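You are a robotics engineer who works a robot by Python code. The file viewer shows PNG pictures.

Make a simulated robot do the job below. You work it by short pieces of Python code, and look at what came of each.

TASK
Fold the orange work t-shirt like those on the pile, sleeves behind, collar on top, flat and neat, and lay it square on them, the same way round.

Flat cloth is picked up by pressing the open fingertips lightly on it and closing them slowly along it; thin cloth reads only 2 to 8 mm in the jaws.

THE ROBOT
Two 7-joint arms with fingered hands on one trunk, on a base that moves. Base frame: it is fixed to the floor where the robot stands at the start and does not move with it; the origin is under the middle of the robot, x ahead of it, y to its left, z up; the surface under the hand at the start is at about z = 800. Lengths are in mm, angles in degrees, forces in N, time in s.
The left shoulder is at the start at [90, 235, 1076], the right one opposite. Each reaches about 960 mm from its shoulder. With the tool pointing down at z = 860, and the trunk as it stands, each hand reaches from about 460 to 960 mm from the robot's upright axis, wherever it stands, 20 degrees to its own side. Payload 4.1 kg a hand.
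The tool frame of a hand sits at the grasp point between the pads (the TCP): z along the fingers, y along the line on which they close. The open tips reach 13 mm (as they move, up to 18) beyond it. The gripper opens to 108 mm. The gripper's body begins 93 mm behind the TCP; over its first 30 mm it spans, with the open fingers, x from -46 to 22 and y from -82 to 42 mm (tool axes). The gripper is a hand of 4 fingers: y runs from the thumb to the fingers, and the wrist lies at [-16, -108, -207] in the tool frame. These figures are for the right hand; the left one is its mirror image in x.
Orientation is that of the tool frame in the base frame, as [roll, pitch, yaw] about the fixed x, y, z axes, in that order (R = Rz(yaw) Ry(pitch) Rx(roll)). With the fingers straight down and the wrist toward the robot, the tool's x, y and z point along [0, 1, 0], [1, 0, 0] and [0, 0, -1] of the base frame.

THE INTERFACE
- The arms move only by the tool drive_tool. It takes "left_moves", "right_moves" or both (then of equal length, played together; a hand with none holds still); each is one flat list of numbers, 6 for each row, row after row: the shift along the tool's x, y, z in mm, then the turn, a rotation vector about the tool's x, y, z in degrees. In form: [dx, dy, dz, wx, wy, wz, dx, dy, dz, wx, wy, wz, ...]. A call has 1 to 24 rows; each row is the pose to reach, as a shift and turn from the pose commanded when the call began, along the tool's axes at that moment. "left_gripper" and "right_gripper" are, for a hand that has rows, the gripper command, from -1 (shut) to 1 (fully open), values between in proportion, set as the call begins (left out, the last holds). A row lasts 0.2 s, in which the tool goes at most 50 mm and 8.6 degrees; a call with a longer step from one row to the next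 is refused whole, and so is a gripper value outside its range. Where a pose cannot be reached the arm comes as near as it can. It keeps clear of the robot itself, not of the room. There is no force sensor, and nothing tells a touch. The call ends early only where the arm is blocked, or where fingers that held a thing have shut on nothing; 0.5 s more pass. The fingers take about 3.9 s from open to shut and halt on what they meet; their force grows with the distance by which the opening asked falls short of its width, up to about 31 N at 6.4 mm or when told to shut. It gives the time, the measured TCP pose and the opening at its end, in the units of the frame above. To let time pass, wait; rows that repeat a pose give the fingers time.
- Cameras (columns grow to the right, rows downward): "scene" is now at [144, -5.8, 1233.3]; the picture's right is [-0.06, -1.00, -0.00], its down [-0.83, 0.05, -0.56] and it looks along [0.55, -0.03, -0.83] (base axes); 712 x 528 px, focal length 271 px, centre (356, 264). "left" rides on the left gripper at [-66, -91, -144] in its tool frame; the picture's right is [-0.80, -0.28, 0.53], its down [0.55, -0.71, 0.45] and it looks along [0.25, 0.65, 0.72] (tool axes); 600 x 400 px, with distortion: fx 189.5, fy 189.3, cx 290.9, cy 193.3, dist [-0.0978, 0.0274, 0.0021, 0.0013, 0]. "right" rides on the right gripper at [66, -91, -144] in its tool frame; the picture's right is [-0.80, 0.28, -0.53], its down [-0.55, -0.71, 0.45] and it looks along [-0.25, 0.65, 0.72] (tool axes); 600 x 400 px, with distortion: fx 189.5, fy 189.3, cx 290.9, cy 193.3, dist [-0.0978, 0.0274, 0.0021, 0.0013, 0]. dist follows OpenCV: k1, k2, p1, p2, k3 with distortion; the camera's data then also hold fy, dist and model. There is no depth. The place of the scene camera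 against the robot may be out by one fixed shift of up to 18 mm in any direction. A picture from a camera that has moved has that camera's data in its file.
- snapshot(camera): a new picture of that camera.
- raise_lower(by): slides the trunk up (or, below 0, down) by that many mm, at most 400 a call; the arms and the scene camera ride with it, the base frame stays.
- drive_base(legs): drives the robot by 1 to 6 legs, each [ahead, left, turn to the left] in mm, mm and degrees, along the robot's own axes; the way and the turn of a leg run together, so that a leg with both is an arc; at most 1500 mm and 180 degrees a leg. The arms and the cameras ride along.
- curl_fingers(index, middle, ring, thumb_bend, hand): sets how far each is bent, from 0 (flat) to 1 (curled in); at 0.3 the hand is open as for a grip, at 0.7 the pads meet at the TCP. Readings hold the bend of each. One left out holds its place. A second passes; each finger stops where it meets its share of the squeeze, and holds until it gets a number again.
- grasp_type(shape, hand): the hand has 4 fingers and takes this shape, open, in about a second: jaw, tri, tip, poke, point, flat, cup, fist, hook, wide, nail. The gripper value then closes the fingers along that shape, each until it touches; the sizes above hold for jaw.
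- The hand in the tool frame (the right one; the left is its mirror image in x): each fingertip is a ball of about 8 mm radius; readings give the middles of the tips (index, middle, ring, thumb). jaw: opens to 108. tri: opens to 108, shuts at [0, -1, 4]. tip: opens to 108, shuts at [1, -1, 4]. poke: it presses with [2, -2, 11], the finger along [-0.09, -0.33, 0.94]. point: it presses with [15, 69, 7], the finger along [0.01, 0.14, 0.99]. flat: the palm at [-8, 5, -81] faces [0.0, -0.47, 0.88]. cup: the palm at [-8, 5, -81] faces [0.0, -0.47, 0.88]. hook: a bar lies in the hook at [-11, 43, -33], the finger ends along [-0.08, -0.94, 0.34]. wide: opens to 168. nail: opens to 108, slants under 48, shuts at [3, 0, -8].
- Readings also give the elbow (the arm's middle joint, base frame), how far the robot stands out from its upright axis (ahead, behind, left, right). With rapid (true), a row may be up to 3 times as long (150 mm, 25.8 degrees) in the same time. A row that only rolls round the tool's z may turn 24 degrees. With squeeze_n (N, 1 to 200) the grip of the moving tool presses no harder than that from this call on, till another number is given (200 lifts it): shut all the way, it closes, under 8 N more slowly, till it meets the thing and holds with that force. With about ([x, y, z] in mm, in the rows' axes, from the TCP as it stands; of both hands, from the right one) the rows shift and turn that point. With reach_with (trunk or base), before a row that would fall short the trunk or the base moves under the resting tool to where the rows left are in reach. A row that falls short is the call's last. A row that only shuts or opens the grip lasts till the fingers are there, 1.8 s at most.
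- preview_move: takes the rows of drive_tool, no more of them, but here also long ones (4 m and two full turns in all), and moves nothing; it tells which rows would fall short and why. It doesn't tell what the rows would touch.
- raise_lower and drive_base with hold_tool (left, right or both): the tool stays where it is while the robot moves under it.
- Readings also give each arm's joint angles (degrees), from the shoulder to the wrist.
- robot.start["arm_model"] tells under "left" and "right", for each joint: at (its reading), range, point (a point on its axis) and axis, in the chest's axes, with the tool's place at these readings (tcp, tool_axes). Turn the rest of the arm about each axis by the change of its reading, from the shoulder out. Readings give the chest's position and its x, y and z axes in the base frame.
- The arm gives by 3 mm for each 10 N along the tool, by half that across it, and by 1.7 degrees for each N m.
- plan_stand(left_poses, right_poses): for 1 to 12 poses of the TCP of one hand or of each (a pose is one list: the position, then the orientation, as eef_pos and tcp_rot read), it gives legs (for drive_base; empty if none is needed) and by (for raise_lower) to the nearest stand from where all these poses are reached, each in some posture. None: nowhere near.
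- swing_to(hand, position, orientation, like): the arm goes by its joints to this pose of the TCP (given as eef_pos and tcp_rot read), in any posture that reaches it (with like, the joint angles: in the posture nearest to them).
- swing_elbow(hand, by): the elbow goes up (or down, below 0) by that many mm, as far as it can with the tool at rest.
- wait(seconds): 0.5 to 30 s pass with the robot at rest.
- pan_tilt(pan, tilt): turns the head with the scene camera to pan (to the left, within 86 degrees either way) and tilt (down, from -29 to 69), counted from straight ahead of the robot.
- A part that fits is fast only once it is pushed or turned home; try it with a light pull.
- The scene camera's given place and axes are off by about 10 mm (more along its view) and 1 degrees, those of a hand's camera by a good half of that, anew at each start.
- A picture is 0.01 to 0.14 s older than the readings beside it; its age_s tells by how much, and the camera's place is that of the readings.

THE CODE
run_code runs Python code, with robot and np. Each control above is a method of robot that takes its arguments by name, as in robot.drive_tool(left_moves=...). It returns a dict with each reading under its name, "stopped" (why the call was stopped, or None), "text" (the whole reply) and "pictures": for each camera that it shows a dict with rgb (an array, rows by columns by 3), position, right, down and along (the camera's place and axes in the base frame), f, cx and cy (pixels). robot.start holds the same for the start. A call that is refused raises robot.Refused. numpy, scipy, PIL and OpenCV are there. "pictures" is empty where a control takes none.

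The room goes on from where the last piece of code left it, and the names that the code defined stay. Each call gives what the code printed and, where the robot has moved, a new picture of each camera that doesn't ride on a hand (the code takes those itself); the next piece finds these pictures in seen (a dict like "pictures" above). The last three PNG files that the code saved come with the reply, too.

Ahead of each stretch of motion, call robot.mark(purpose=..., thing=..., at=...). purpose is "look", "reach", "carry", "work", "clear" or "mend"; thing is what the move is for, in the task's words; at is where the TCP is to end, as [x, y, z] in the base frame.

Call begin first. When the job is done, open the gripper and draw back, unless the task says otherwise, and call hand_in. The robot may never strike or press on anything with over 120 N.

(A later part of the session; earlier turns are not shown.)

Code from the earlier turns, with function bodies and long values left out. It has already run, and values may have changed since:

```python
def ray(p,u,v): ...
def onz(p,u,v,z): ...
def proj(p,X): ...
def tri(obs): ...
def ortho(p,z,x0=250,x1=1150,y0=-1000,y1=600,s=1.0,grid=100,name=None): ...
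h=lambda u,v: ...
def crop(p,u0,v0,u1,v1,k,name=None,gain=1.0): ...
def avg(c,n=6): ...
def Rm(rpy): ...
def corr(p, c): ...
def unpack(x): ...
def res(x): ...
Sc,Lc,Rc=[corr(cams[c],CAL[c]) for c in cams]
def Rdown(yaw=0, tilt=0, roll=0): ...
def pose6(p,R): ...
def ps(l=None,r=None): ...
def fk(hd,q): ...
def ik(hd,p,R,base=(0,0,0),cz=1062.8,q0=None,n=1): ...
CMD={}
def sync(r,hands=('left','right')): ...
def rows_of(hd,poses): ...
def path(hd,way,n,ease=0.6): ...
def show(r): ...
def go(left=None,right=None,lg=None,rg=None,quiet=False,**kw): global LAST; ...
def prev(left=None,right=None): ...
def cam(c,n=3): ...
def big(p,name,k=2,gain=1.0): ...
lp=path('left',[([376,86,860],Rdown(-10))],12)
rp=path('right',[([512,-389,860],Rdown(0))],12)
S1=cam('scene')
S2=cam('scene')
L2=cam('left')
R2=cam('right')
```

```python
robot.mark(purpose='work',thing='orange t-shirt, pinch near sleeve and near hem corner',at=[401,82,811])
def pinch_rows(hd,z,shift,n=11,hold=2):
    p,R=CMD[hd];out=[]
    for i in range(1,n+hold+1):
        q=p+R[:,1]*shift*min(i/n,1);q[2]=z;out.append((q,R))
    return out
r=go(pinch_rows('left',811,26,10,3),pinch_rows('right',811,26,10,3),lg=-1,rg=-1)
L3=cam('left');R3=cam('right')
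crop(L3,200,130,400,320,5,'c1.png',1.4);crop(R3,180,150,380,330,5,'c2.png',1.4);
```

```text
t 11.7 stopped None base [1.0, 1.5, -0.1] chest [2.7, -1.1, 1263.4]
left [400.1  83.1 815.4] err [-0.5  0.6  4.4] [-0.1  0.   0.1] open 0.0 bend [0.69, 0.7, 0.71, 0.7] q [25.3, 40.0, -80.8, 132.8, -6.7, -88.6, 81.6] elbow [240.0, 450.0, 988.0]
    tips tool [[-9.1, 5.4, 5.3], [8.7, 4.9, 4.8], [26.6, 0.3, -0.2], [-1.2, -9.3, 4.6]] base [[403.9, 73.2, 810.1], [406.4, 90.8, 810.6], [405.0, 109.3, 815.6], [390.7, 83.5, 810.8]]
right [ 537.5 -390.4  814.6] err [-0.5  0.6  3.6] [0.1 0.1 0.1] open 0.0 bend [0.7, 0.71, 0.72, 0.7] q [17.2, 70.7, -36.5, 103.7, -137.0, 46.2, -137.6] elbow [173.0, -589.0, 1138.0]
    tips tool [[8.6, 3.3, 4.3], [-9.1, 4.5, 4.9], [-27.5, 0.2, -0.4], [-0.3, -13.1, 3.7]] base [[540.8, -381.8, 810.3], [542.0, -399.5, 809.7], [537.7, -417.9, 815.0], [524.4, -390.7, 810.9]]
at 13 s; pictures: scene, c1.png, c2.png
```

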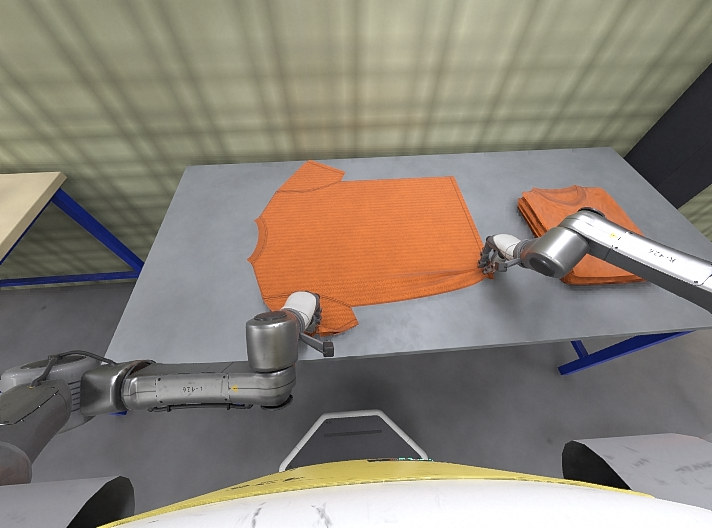

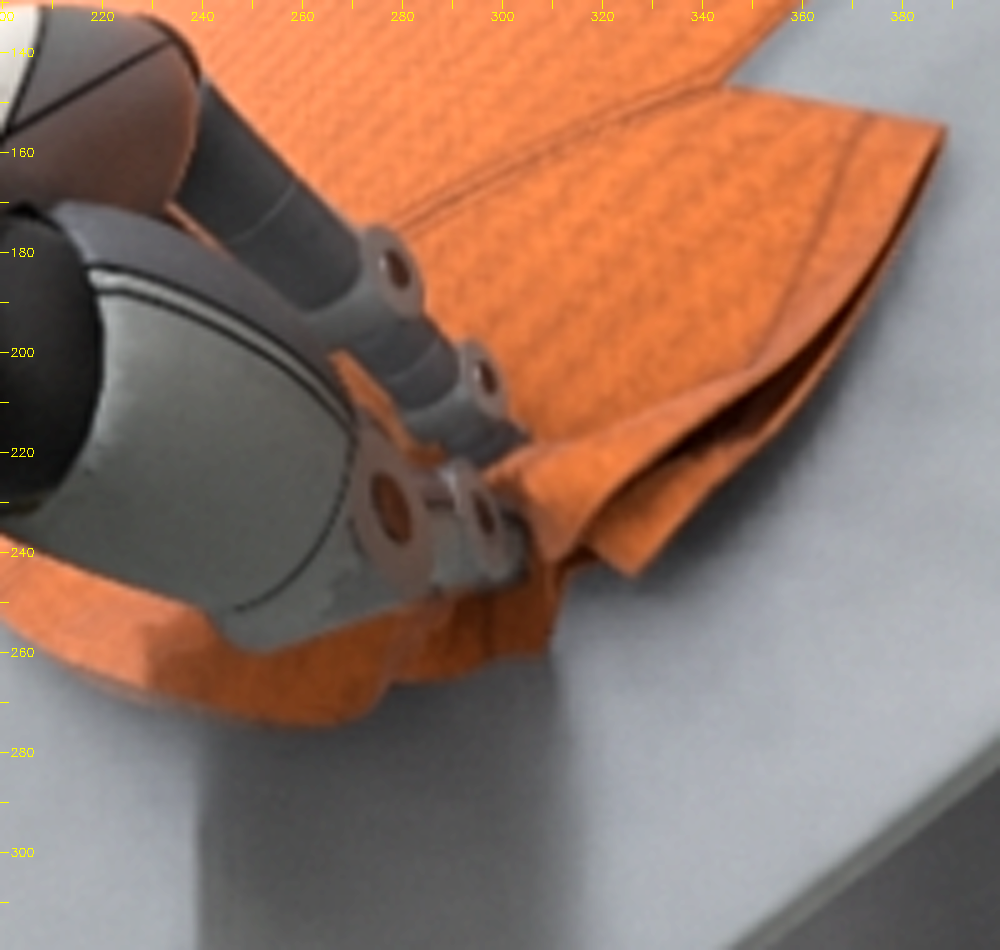

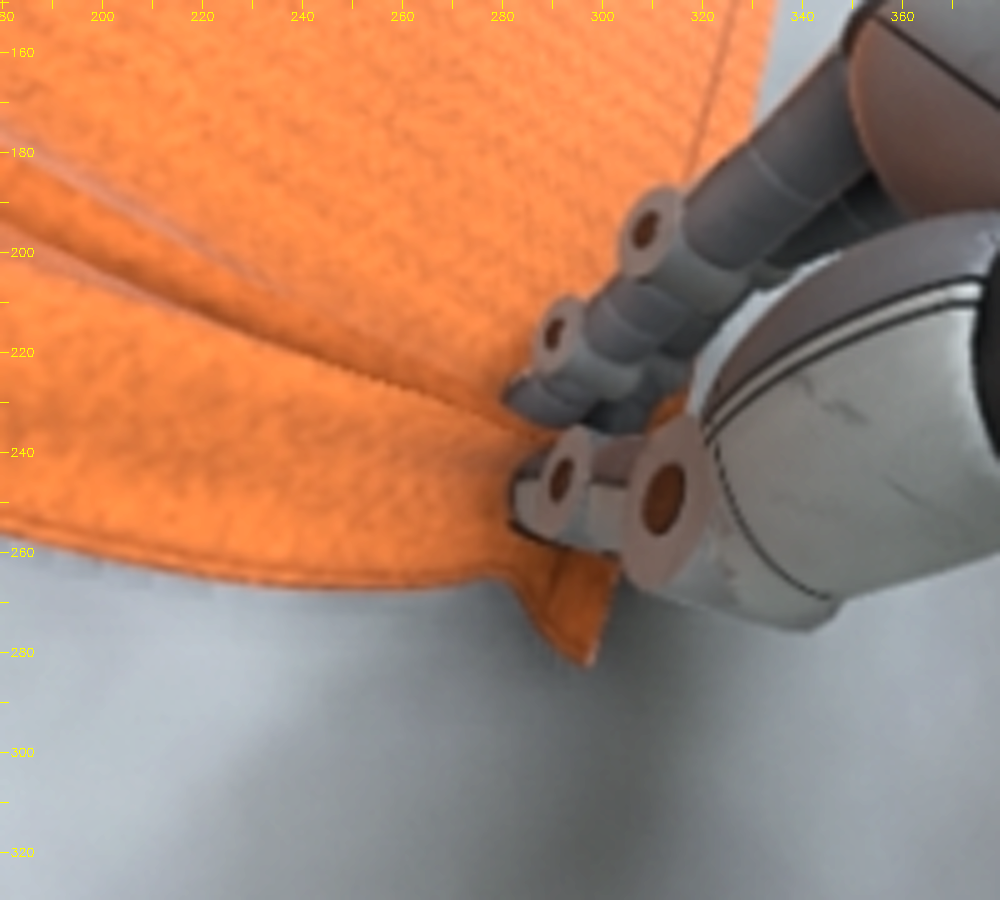

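```python
robot.mark(purpose='mend',thing='orange t-shirt, near hem corner',at=[512,-391,813])
r=go(right=pinch_rows('right',812,-26,10,1),rg=0.1)
R3=cam('right');S3=cam('scene')
crop(R3,180,150,380,330,5,'c2.png',1.4);ortho(R3,803,400,650,-480,-180,4,50,name='o_r.png');
```

```text
t 15.2 stopped None base [1.0, 1.5, -0.1] chest [2.6, -1.3, 1263.4]
left [399.6  83.2 815.1] err [-1.   0.7  4.1] [-0.1  0.   0.1] open 0.0 bend [0.69, 0.71, 0.72, 0.7] q [25.2, 40.1, -80.8, 132.8, -6.8, -88.5, 81.6] elbow [239.0, 450.0, 988.0]
    tips tool [[-10.1, 5.9, 5.3], [12.3, 1.4, 3.8], [27.3, -0.5, 0.2], [-0.2, -6.8, 3.8]] base [[403.7, 72.2, 809.8], [403.1, 95.1, 811.3], [403.8, 110.2, 814.9], [392.9, 84.2, 811.3]]
right [ 511.1 -390.8  814.1] err [-0.9  0.2  2.1] [0.1 0.1 0. ] open 37.6 bend [0.58, 0.51, 0.57, 0.6] q [13.8, 72.8, -35.4, 108.0, -139.2, 46.0, -134.4] elbow [155.0, -596.0, 1146.0]
    tips tool [[9.2, 24.3, 3.7], [-10.8, 33.2, 3.9], [-28.0, 24.5, -0.3], [-0.6, -18.7, 2.1]] base [[535.4, -381.6, 810.4], [544.3, -401.6, 810.1], [535.6, -418.8, 814.3], [492.4, -391.4, 812.0]]
at 15 s; pictures: scene, c2.png, o_r.png
```

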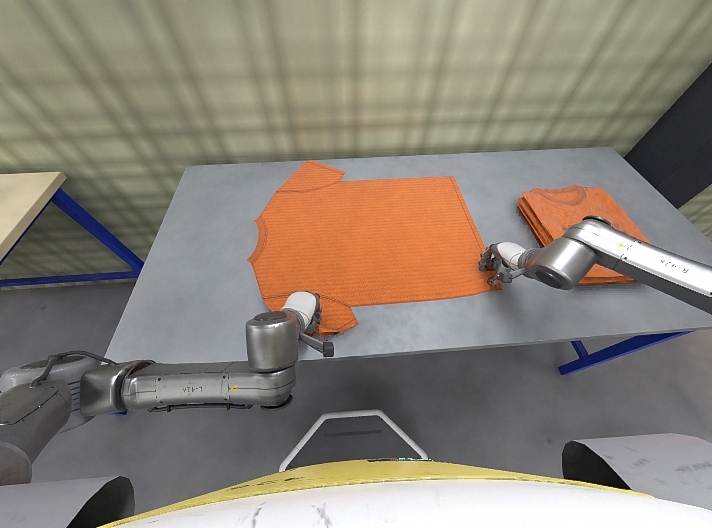

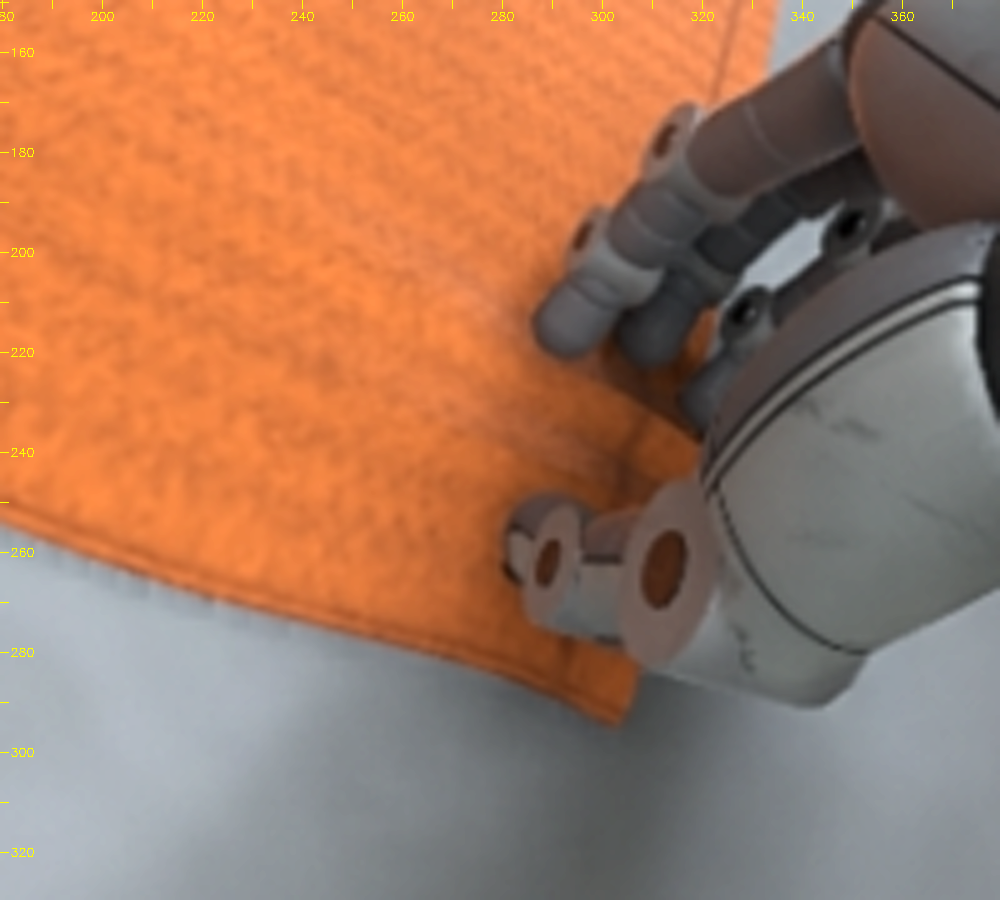

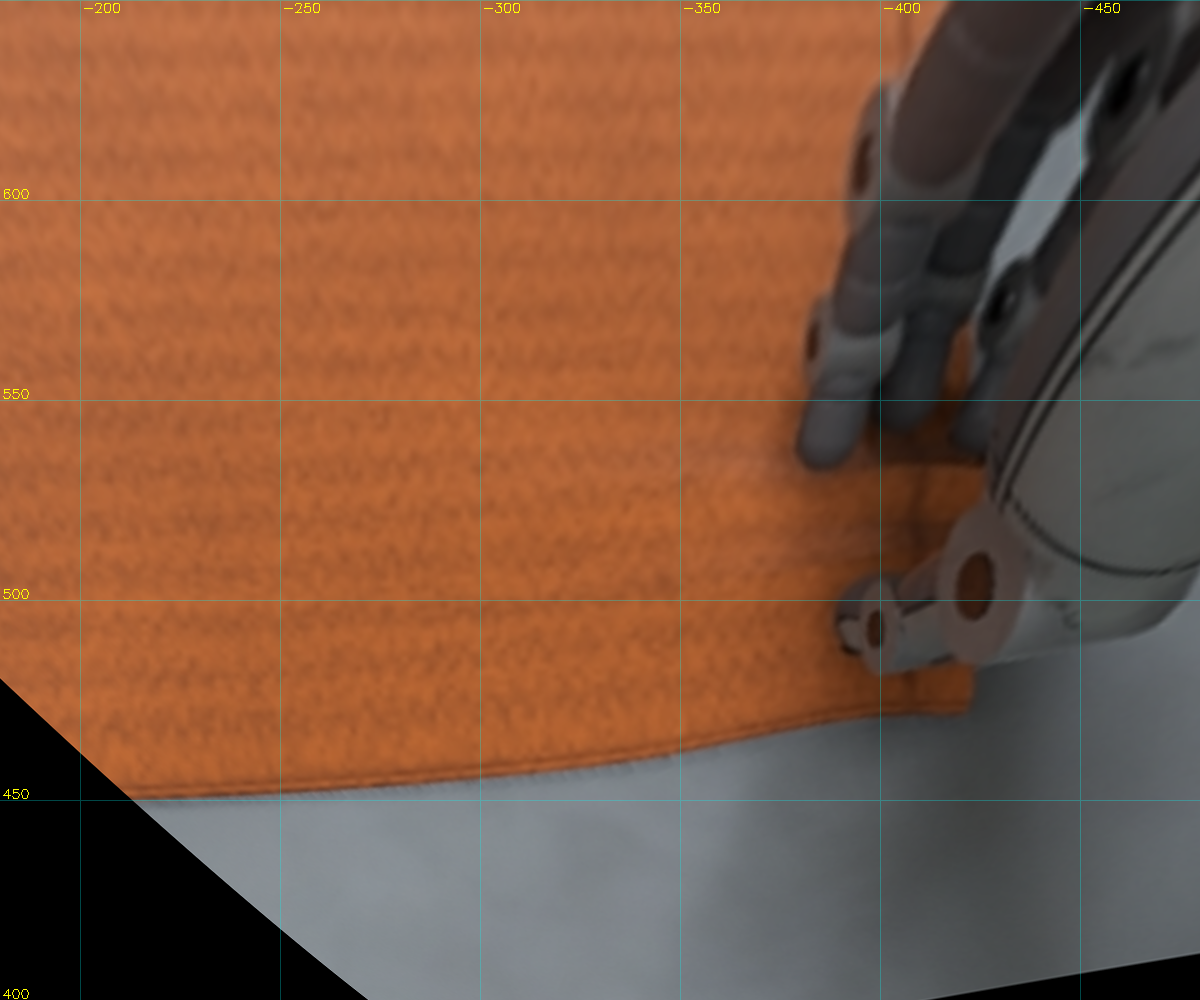

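```python
robot.mark(purpose='mend',thing='orange t-shirt, near hem corner',at=[488,-394,824])
r=go(right=path('right',[([510,-391,822],Rdown(0)),([488,-394,824],Rdown(0))],5,0.5),rg=-0.48)
R3=cam('right');S3=cam('scene')
crop(R3,180,150,380,330,5,'c2.png',1.4);ortho(R3,803,400,650,-480,-180,4,50,name='o_r.png');ortho(S3,803,y0=-600,y1=400,s=1.3,name='o_s.png');
```

```text
t: 16.9
left_eef_pos: [399.4, 83.4, 815.5]
left_tcp_rot: [-179.9, 0.1, 80.1]
left_opening: 0.0
left_shape: jaw
left_bend: [0.69, 0.71, 0.72, 0.7]
left_fingertips: [[-10.1, 5.9, 5.3], [12.3, 1.4, 3.8], [27.3, -0.5, 0.2], [-0.2, -6.8, 3.8]]
left_joint angles: [25.2, 40.1, -80.8, 133.0, -6.7, -88.7, 81.6]
left_elbow: [239.0, 451.0, 988.0]
right_eef_pos: [495.4, -392.6, 825.6]
right_tcp_rot: [-179.8, -0.1, 90.0]
right_opening: 27.7
right_shape: jaw
right_bend: [0.6, 0.6, 0.59, 0.6]
right_fingertips: [[8.2, 21.6, 3.9], [-10.3, 22.1, 4.3], [-28.0, 21.5, 0.3], [-0.9, -21.8, 3.0]]
right_joint angles: [11.9, 75.5, -34.3, 111.5, -139.2, 46.3, -132.4]
right_elbow: [145.0, -602.0, 1160.0]
right joints allow a turn about the tool's z of: [360.0, -20.0]
trunk travel left (down, up): [-770.0, 170.0]
robot x, y, heading: [1.0, 1.5, -0.1]
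stands out: [560.0, 290.0, 520.0, 680.0]
chest position: [3.0, -1.5, 1263.3]
chest axes: [[1.0, 0.0, -0.0023], [0.0, 1.0, 0.0012], [0.0023, -0.0012, 1.0]]
head pan, tilt: [-3.4, 56.1]
stopped in row 4 (right hand): the held thing left the tool; the commanded pose is now the measured one
t 16.9 stopped stopped in row 4 (right hand): the held thing left the tool; the commanded pose is now the measured one base [1.0, 1.5, -0.1] chest [3.0, -1.5, 1263.3]
left [399.4  83.4 815.5] err [-1.2  0.9  4.5] [-0.1  0.1  0.1] open 0.0 bend [0.69, 0.71, 0.72, 0.7] q [25.2, 40.1, -80.8, 133.0, -6.7, -88.7, 81.6] elbow [239.0, 451.0, 988.0]
    tips tool [[-10.1, 5.9, 5.3], [12.3, 1.4, 3.8], [27.3, -0.5, 0.2], [-0.2, -6.8, 3.8]] base [[403.5, 72.4, 810.2], [402.9, 95.3, 811.7], [403.6, 110.4, 815.3], [392.7, 84.4, 811.7]]
right [ 495.4 -392.6  825.6] err [7.4 1.4 1.6] [0.1 0.2 0. ] open 27.7 bend [0.6, 0.6, 0.59, 0.6] q [11.9, 75.5, -34.3, 111.5, -139.2, 46.3, -132.4] elbow [145.0, -602.0, 1160.0]
    tips tool [[8.2, 21.6, 3.9], [-10.3, 22.1, 4.3], [-28.0, 21.5, 0.3], [-0.9, -21.8, 3.0]] base [[517.0, -384.4, 821.6], [517.5, -402.9, 821.2], [516.9, -420.6, 825.2], [473.6, -393.5, 822.7]]
at 17 s; pictures: scene, c2.png, o_r.png, o_s.png
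```

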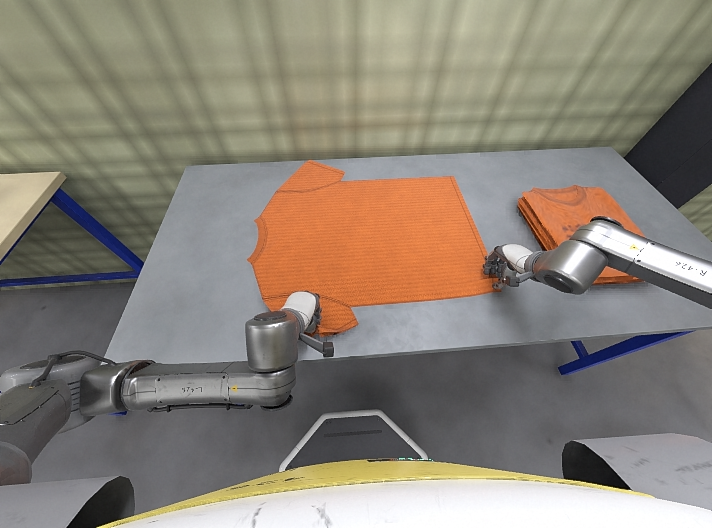

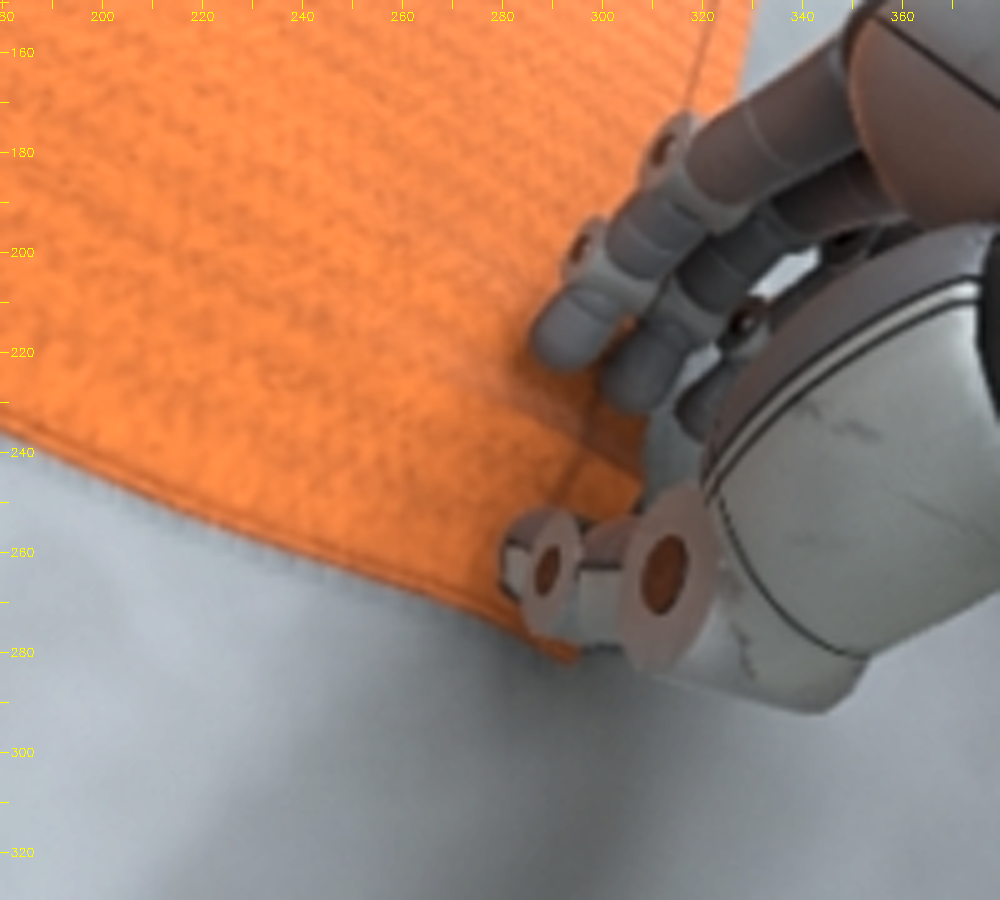

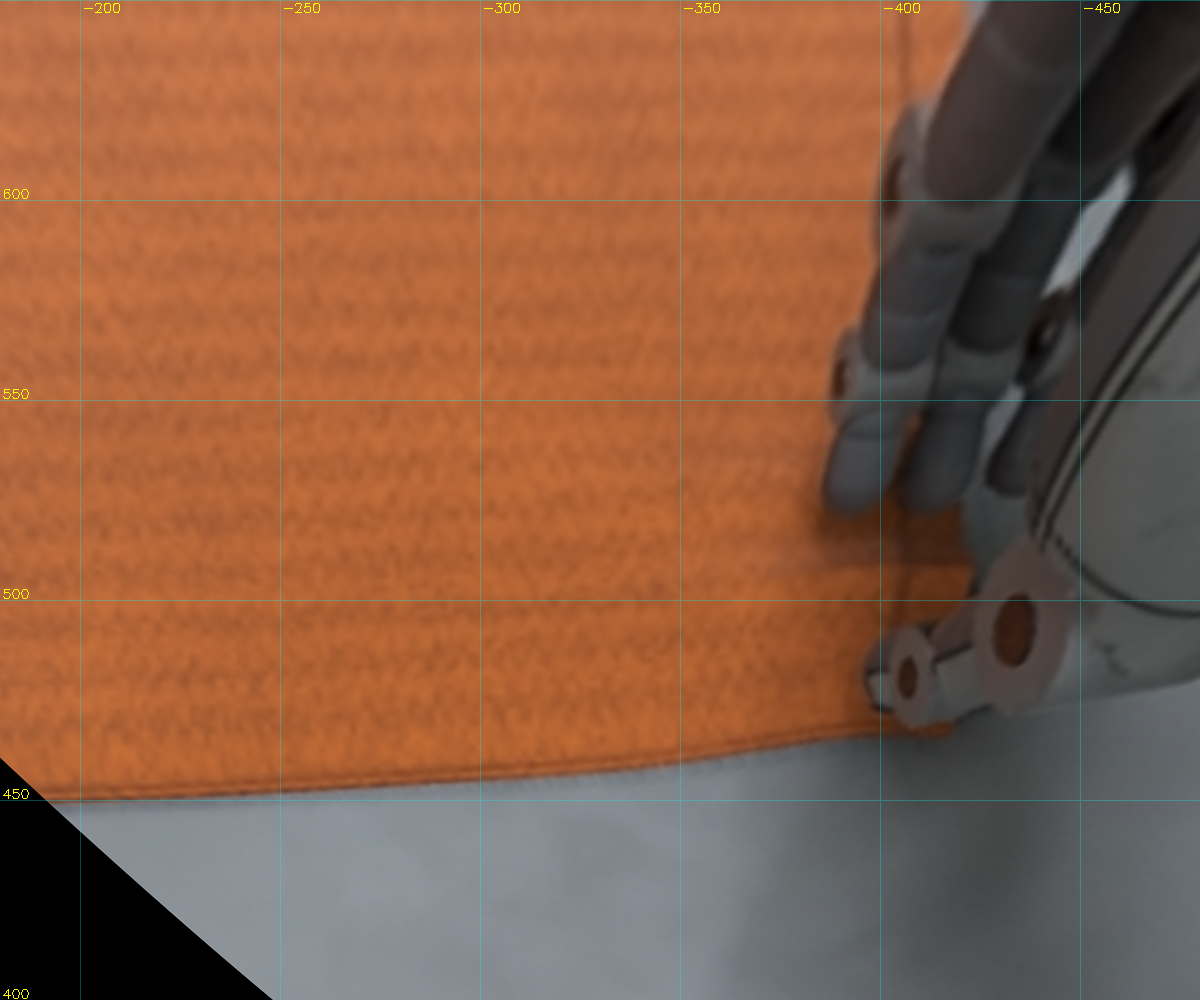

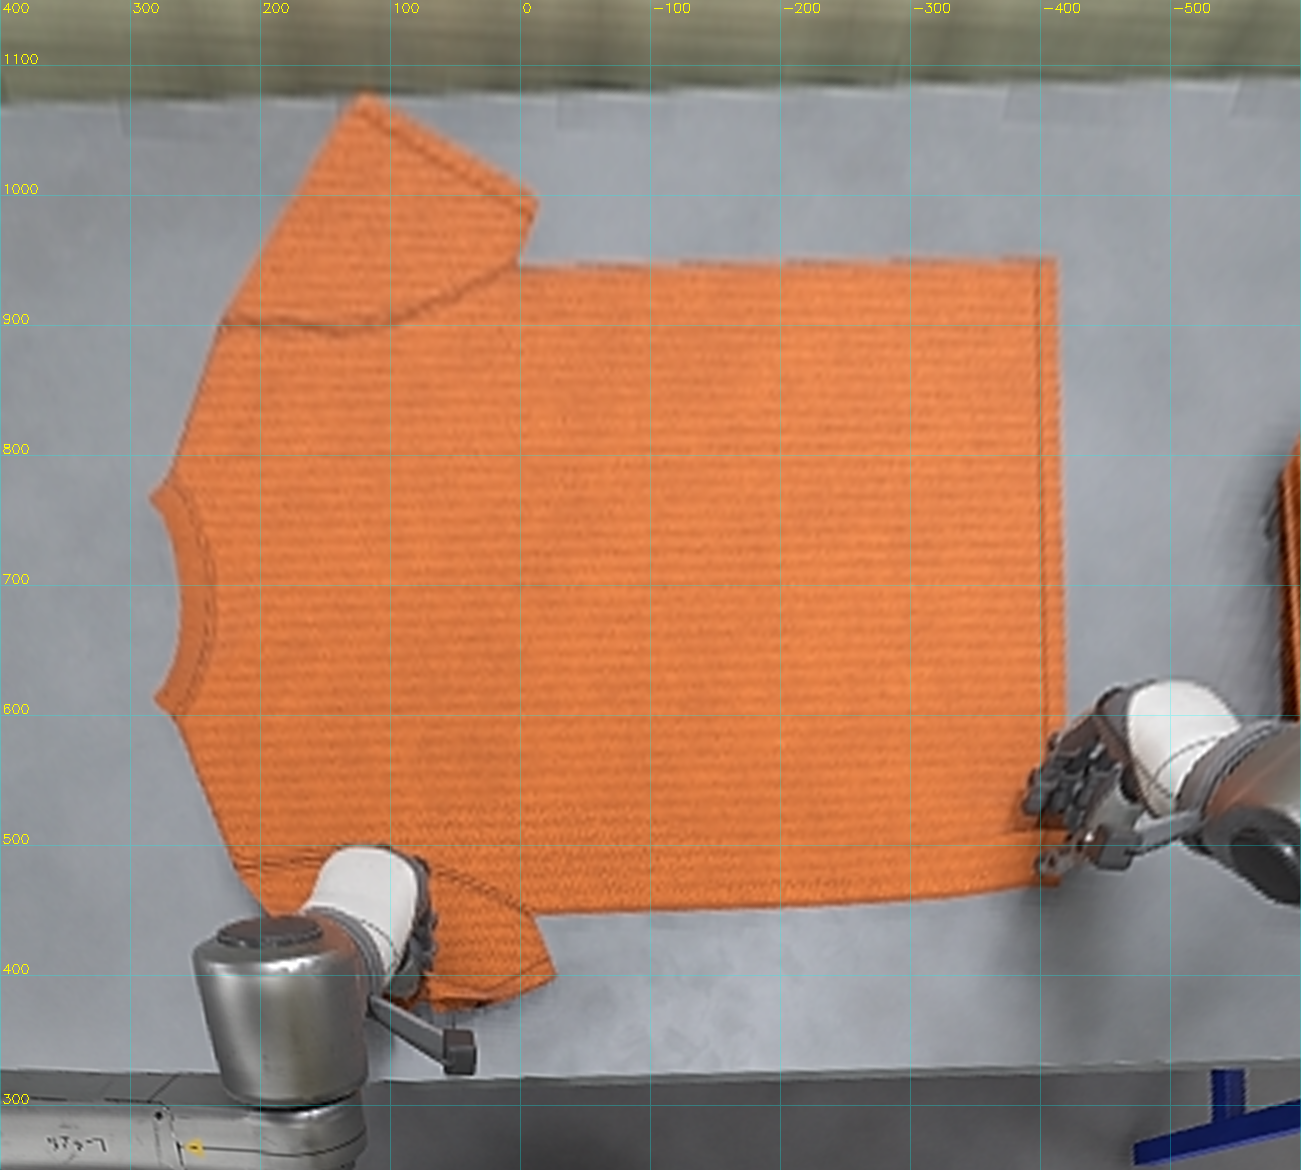

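```python
sync(r,['right'])
robot.mark(purpose='reach',thing='orange t-shirt, near hem corner',at=[509,-393,812])
r=go(right=path('right',[([492,-393,811],Rdown(0))],3,0.8))
r=go(right=pinch_rows('right',810.5,16,5,2),rg=-1)
R3=cam('right')
crop(R3,180,150,380,330,5,'c2.png',1.4);
```

```text
t 18.0 stopped None base [1.0, 1.5, -0.1] chest [2.5, -1.0, 1263.5]
left [399.2  83.6 815.4] err [-1.4  1.1  4.4] [-0.1  0.   0.1] open 0.0 bend [0.69, 0.71, 0.72, 0.7] q [25.2, 40.1, -80.8, 132.9, -6.7, -88.7, 81.6] elbow [239.0, 450.0, 988.0]
    tips tool [[-10.1, 5.9, 5.3], [12.3, 1.4, 3.8], [27.3, -0.5, 0.2], [-0.2, -6.8, 3.8]] base [[403.3, 72.6, 810.1], [402.7, 95.5, 811.6], [403.4, 110.6, 815.2], [392.5, 84.6, 811.6]]
right [ 493.2 -392.7  813.7] err [1.2 0.3 2.7] [ 0.1 -0.1  0.1] open 28.1 bend [0.6, 0.6, 0.59, 0.59] q [11.2, 74.4, -34.7, 110.6, -140.9, 45.2, -132.2] elbow [143.0, -600.0, 1153.0]
    tips tool [[8.2, 21.6, 3.9], [-10.1, 21.1, 4.0], [-28.0, 21.5, 0.3], [-0.9, -21.8, 3.0]] base [[514.8, -384.5, 809.9], [514.3, -402.8, 809.7], [514.7, -420.7, 813.4], [471.4, -393.6, 810.7]]
t 19.9 stopped None base [1.0, 1.5, -0.1] chest [1.9, -0.7, 1263.4]
left [399.4  83.3 815.6] err [-1.2  0.8  4.6] [-0.1  0.   0.1] open 0.0 bend [0.69, 0.71, 0.72, 0.7] q [25.3, 40.0, -80.8, 132.8, -6.6, -88.7, 81.5] elbow [240.0, 450.0, 988.0]
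    tips tool [[-10.1, 5.9, 5.3], [12.3, 1.4, 3.8], [27.3, -0.5, 0.2], [-0.2, -6.8, 3.8]] base [[403.5, 72.3, 810.3], [402.9, 95.2, 811.8], [403.6, 110.3, 815.4], [392.7, 84.3, 811.8]]
right [ 507.9 -392.6  814.2] err [-0.1  0.4  3.7] [0.1 0.2 0. ] open 0.0 bend [0.7, 0.7, 0.72, 0.7] q [13.6, 73.3, -35.7, 108.1, -139.2, 45.5, -134.1] elbow [154.0, -597.0, 1149.0]
    tips tool [[9.6, 5.0, 4.1], [-10.2, 5.7, 5.3], [-26.8, 1.1, -0.3], [1.5, -10.9, 3.4]] base [[512.9, -383.0, 810.1], [513.6, -402.8, 808.9], [509.0, -419.4, 814.4], [497.0, -391.1, 810.8]]
at 20 s; pictures: scene, c2.png
```

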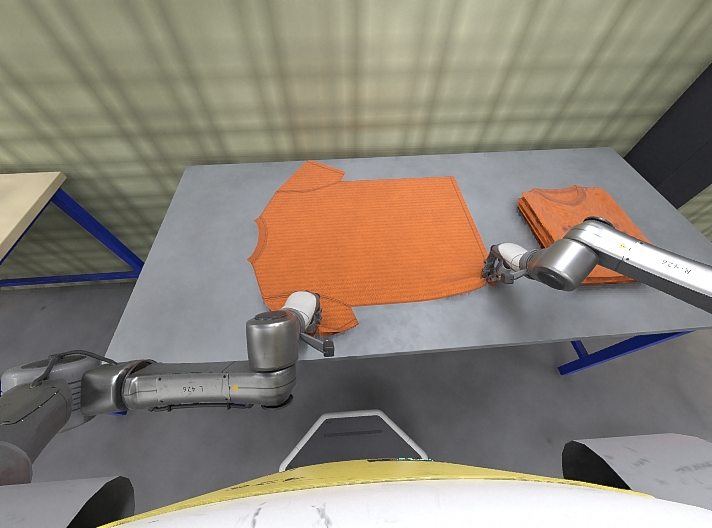

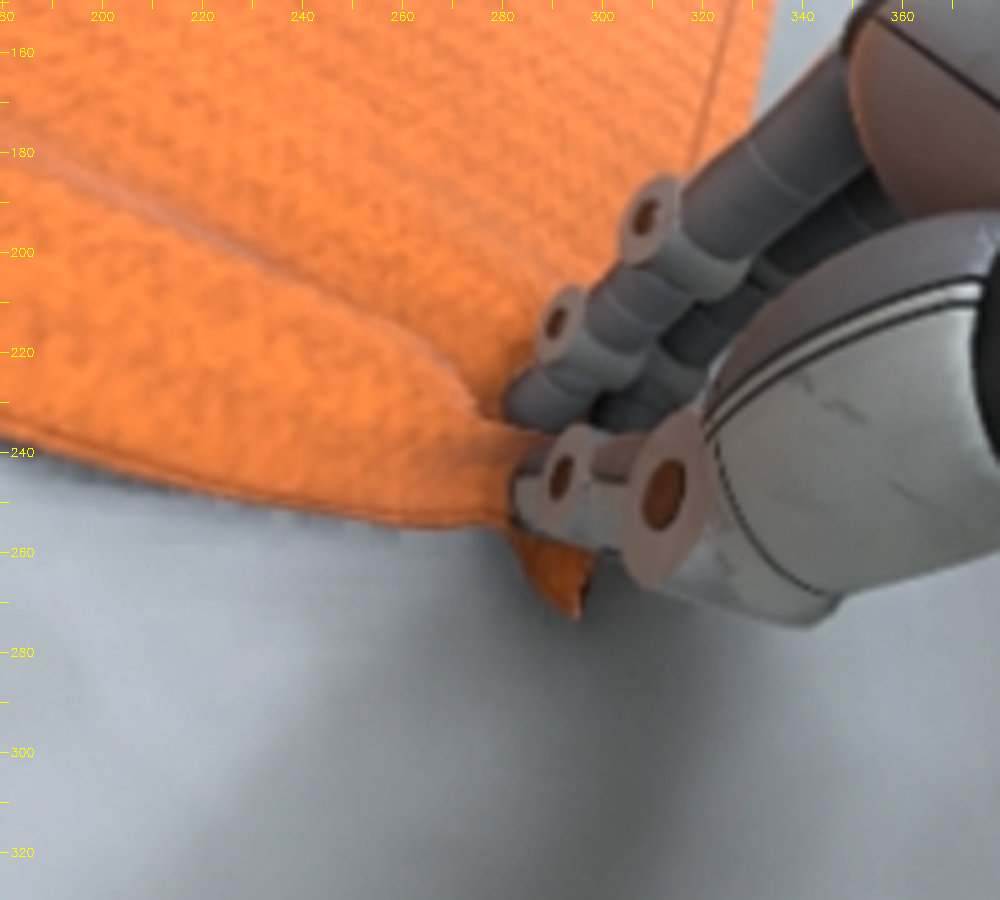

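```python
def arc(p0,p1,H,a0,a1,n,Rf,ease=0.5):
    out=[]
    for i in range(1,n+1):
        t=i/n;t=(1-ease)*t+ease*(3*t*t-2*t**3);a=np.radians(a0+(a1-a0)*t)
        s=(1-np.cos(a))/2
        p=np.array(p0,float)*(1-s)+np.array(p1,float)*s;p[2]+=H*np.sin(a)
        out.append((p,Rf(a/np.pi)))
    return out
A_l=([400,83,815],[722,89,824],125);A_r=([508,-393,814],[628,-391,824],48)
Rl=lambda s:Rdown(-10+15*s,-15*s);Rr=lambda s:Rdown(0,-15*s)
lp=arc(*A_l,0,100,14,Rl);rp=arc(*A_r,0,100,14,Rr)
t=prev(lp+arc(*A_l,100,180,8,Rl),rp+arc(*A_r,100,180,8,Rr))
if 'every row is in reach' in t:
    robot.mark(purpose='work',thing='orange t-shirt, fold the near side over',at=A_l[1])
    r=go(lp,rp)
    S3=cam('scene');L3=cam('left');R3=cam('right');big(L3,'l.png',2,1.2);big(R3,'r.png',2,1.2);crop(S3,200,120,560,380,4,'c1.png');
```

```text
every row is in reach
left fingertips at the last pose, as now bent (base frame): [[726.0, 81.0, 822.0], [720.0, 103.0, 824.0], [719.0, 117.0, 828.0], [713.0, 88.0, 826.0]]
right fingertips at the last pose, as now bent (base frame): [[632.0, -383.0, 818.0], [633.0, -400.0, 819.0], [629.0, -418.0, 824.0], [617.0, -390.0, 823.0]]
t 23.5 stopped None base [1.0, 1.5, -0.1] chest [5.1, -1.5, 1263.4]
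left [588.2  88.4 947.7] err [-0.8  1.9  4.3] [ 0.1 -0.1 -0. ] open 0.0 bend [0.69, 0.71, 0.72, 0.7] q [47.4, 36.7, -55.8, 119.8, 33.7, -96.9, 73.4] elbow [370.0, 406.0, 1074.0]
    tips tool [[-10.1, 5.9, 5.3], [12.3, 1.4, 3.8], [27.3, -0.5, 0.2], [-0.2, -6.8, 3.8]] base [[593.0, 78.2, 941.6], [589.4, 100.7, 943.8], [588.5, 115.7, 947.6], [580.9, 88.4, 944.9]]
right [ 578.6 -391.9  866.7] err [ 0.2 -0.1 -0.4] [ 0.1 -0.1  0.1] open 0.0 bend [0.7, 0.7, 0.72, 0.7] q [29.3, 70.6, -39.1, 96.3, -121.2, 56.4, -148.2] elbow [222.0, -580.0, 1162.0]
    tips tool [[7.5, 4.6, 4.3], [-8.9, 4.6, 5.0], [-26.8, 1.1, -0.3], [0.7, -10.3, 3.8]] base [[582.5, -384.4, 861.8], [582.5, -400.8, 861.1], [579.8, -418.7, 866.8], [567.9, -391.2, 864.4]]
at 24 s; pictures: scene, l.png, r.png, c1.png
```

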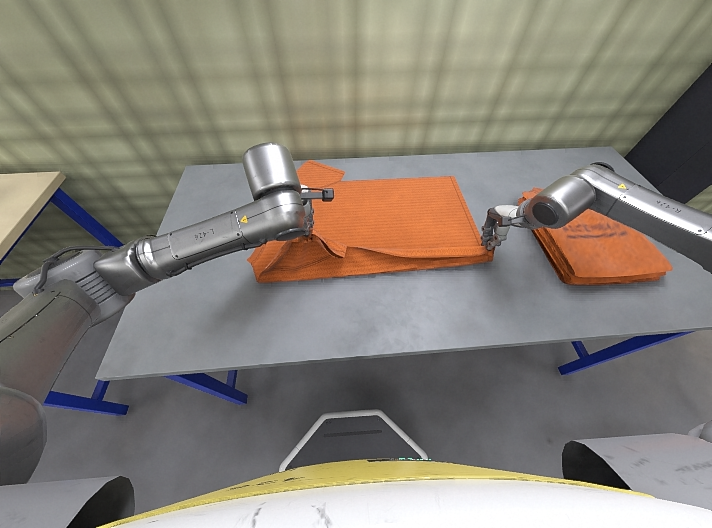

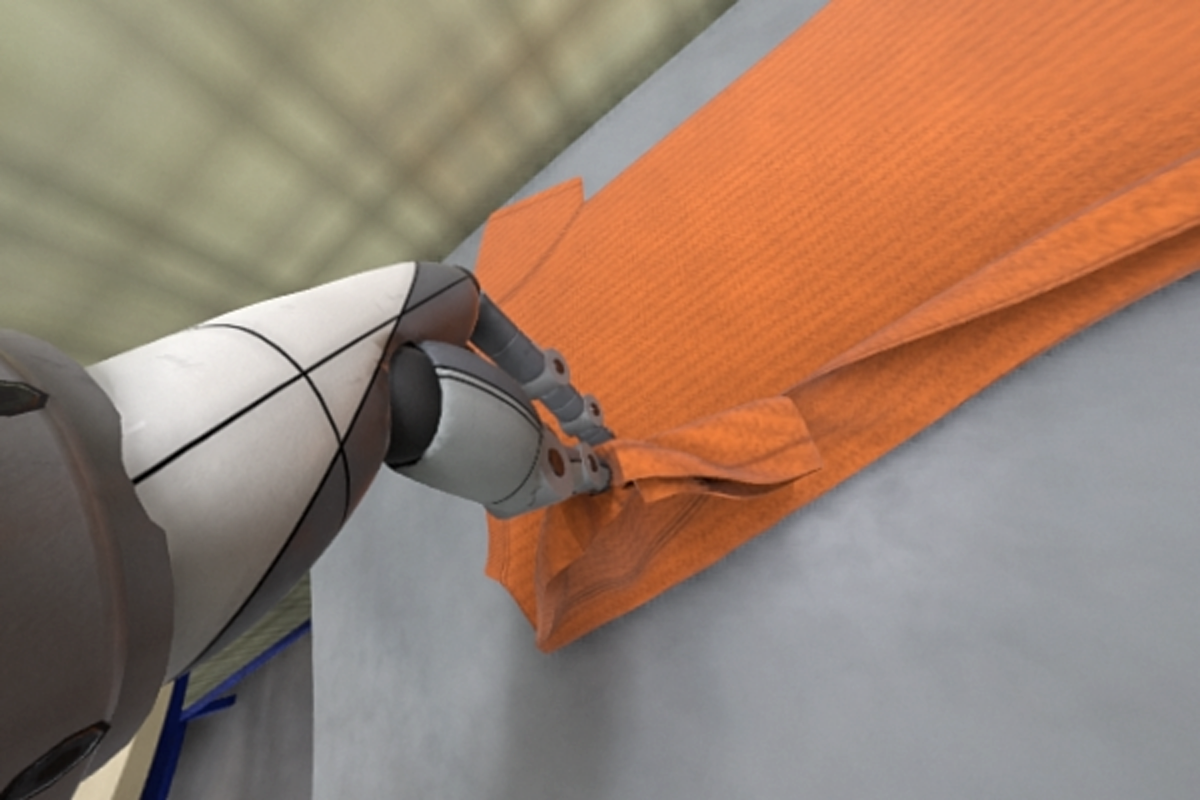

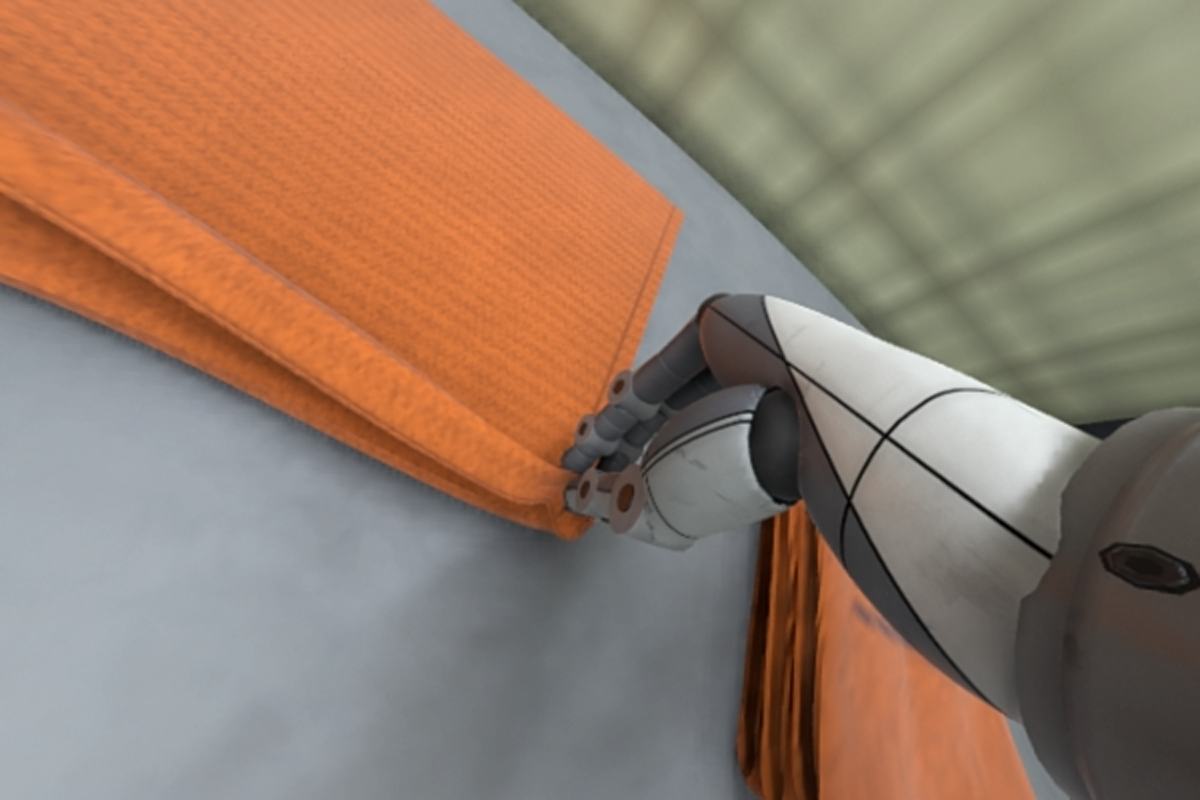

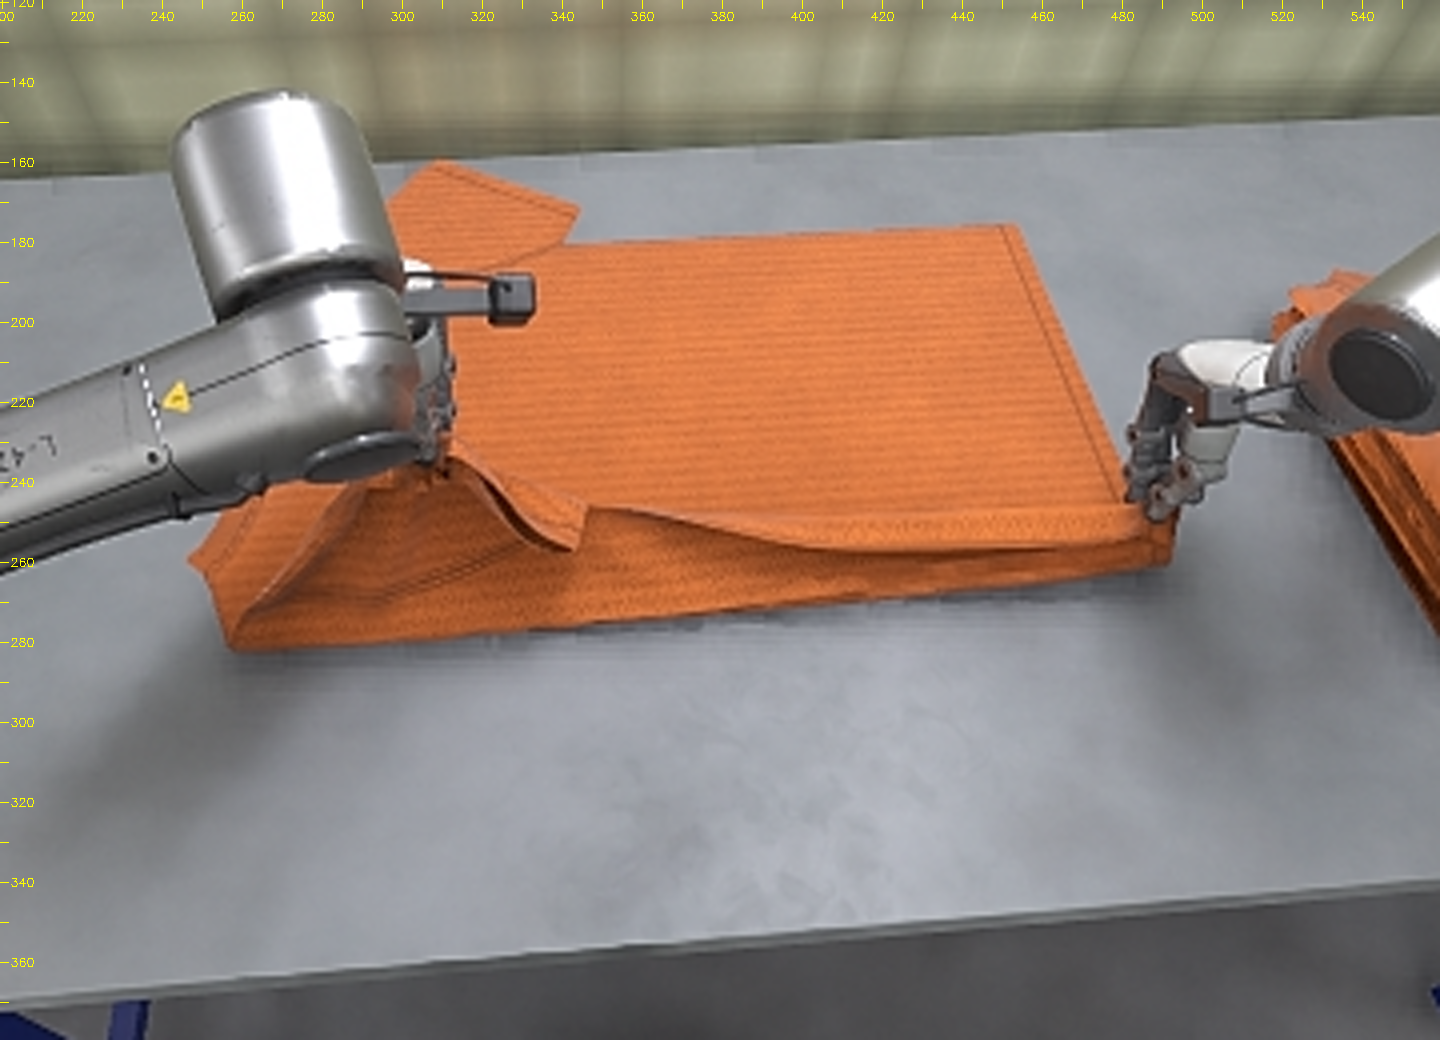

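```python
sync(r,['left'])
A_l=([400,83,815],[722,90,828],125);A_r=([508,-393,814],[628,-391,828],48)
lp=arc(*A_l,100,174,11,Rl);rp=arc(*A_r,100,174,11,Rr)
r=go(lp,rp)
S3=cam('scene');L3=cam('left');R3=cam('right');big(L3,'l.png',2,1.2);big(R3,'r.png',2,1.2);ortho(S3,808,450,1120,-500,350,1.8,50,name='o_s.png');
```

```text
t 27.1 stopped None base [1.0, 1.5, -0.1] chest [5.7, -1.7, 1263.1]
left [721.3  89.3 840.8] err [ 0.2 -0.7 -0.2] [-0.   0.1 -0. ] open 0.0 bend [0.69, 0.71, 0.72, 0.7] q [53.2, 25.2, -58.2, 78.3, 37.9, -77.7, 62.6] elbow [404.0, 326.0, 1073.0]
    tips tool [[-10.1, 5.9, 5.3], [12.3, 1.4, 3.8], [27.3, -0.5, 0.2], [-0.2, -6.8, 3.8]] base [[726.5, 79.6, 834.2], [720.7, 101.6, 836.8], [718.6, 116.5, 840.7], [713.8, 88.5, 838.8]]
right [ 627.9 -391.2  833. ] err [ 0.2 -0.2  0. ] [-0.1 -0.3 -0.1] open 0.0 bend [0.7, 0.7, 0.72, 0.7] q [36.7, 61.5, -43.0, 79.4, -117.5, 59.6, -158.1] elbow [274.0, -543.0, 1134.0]
    tips tool [[7.5, 4.6, 4.3], [-8.6, 4.5, 4.0], [-26.8, 1.1, -0.3], [0.7, -10.3, 3.8]] base [[631.3, -383.7, 827.7], [631.3, -399.8, 828.0], [629.0, -418.0, 833.1], [617.0, -390.5, 831.8]]
at 28 s; pictures: scene, l.png, r.png, o_s.png
```

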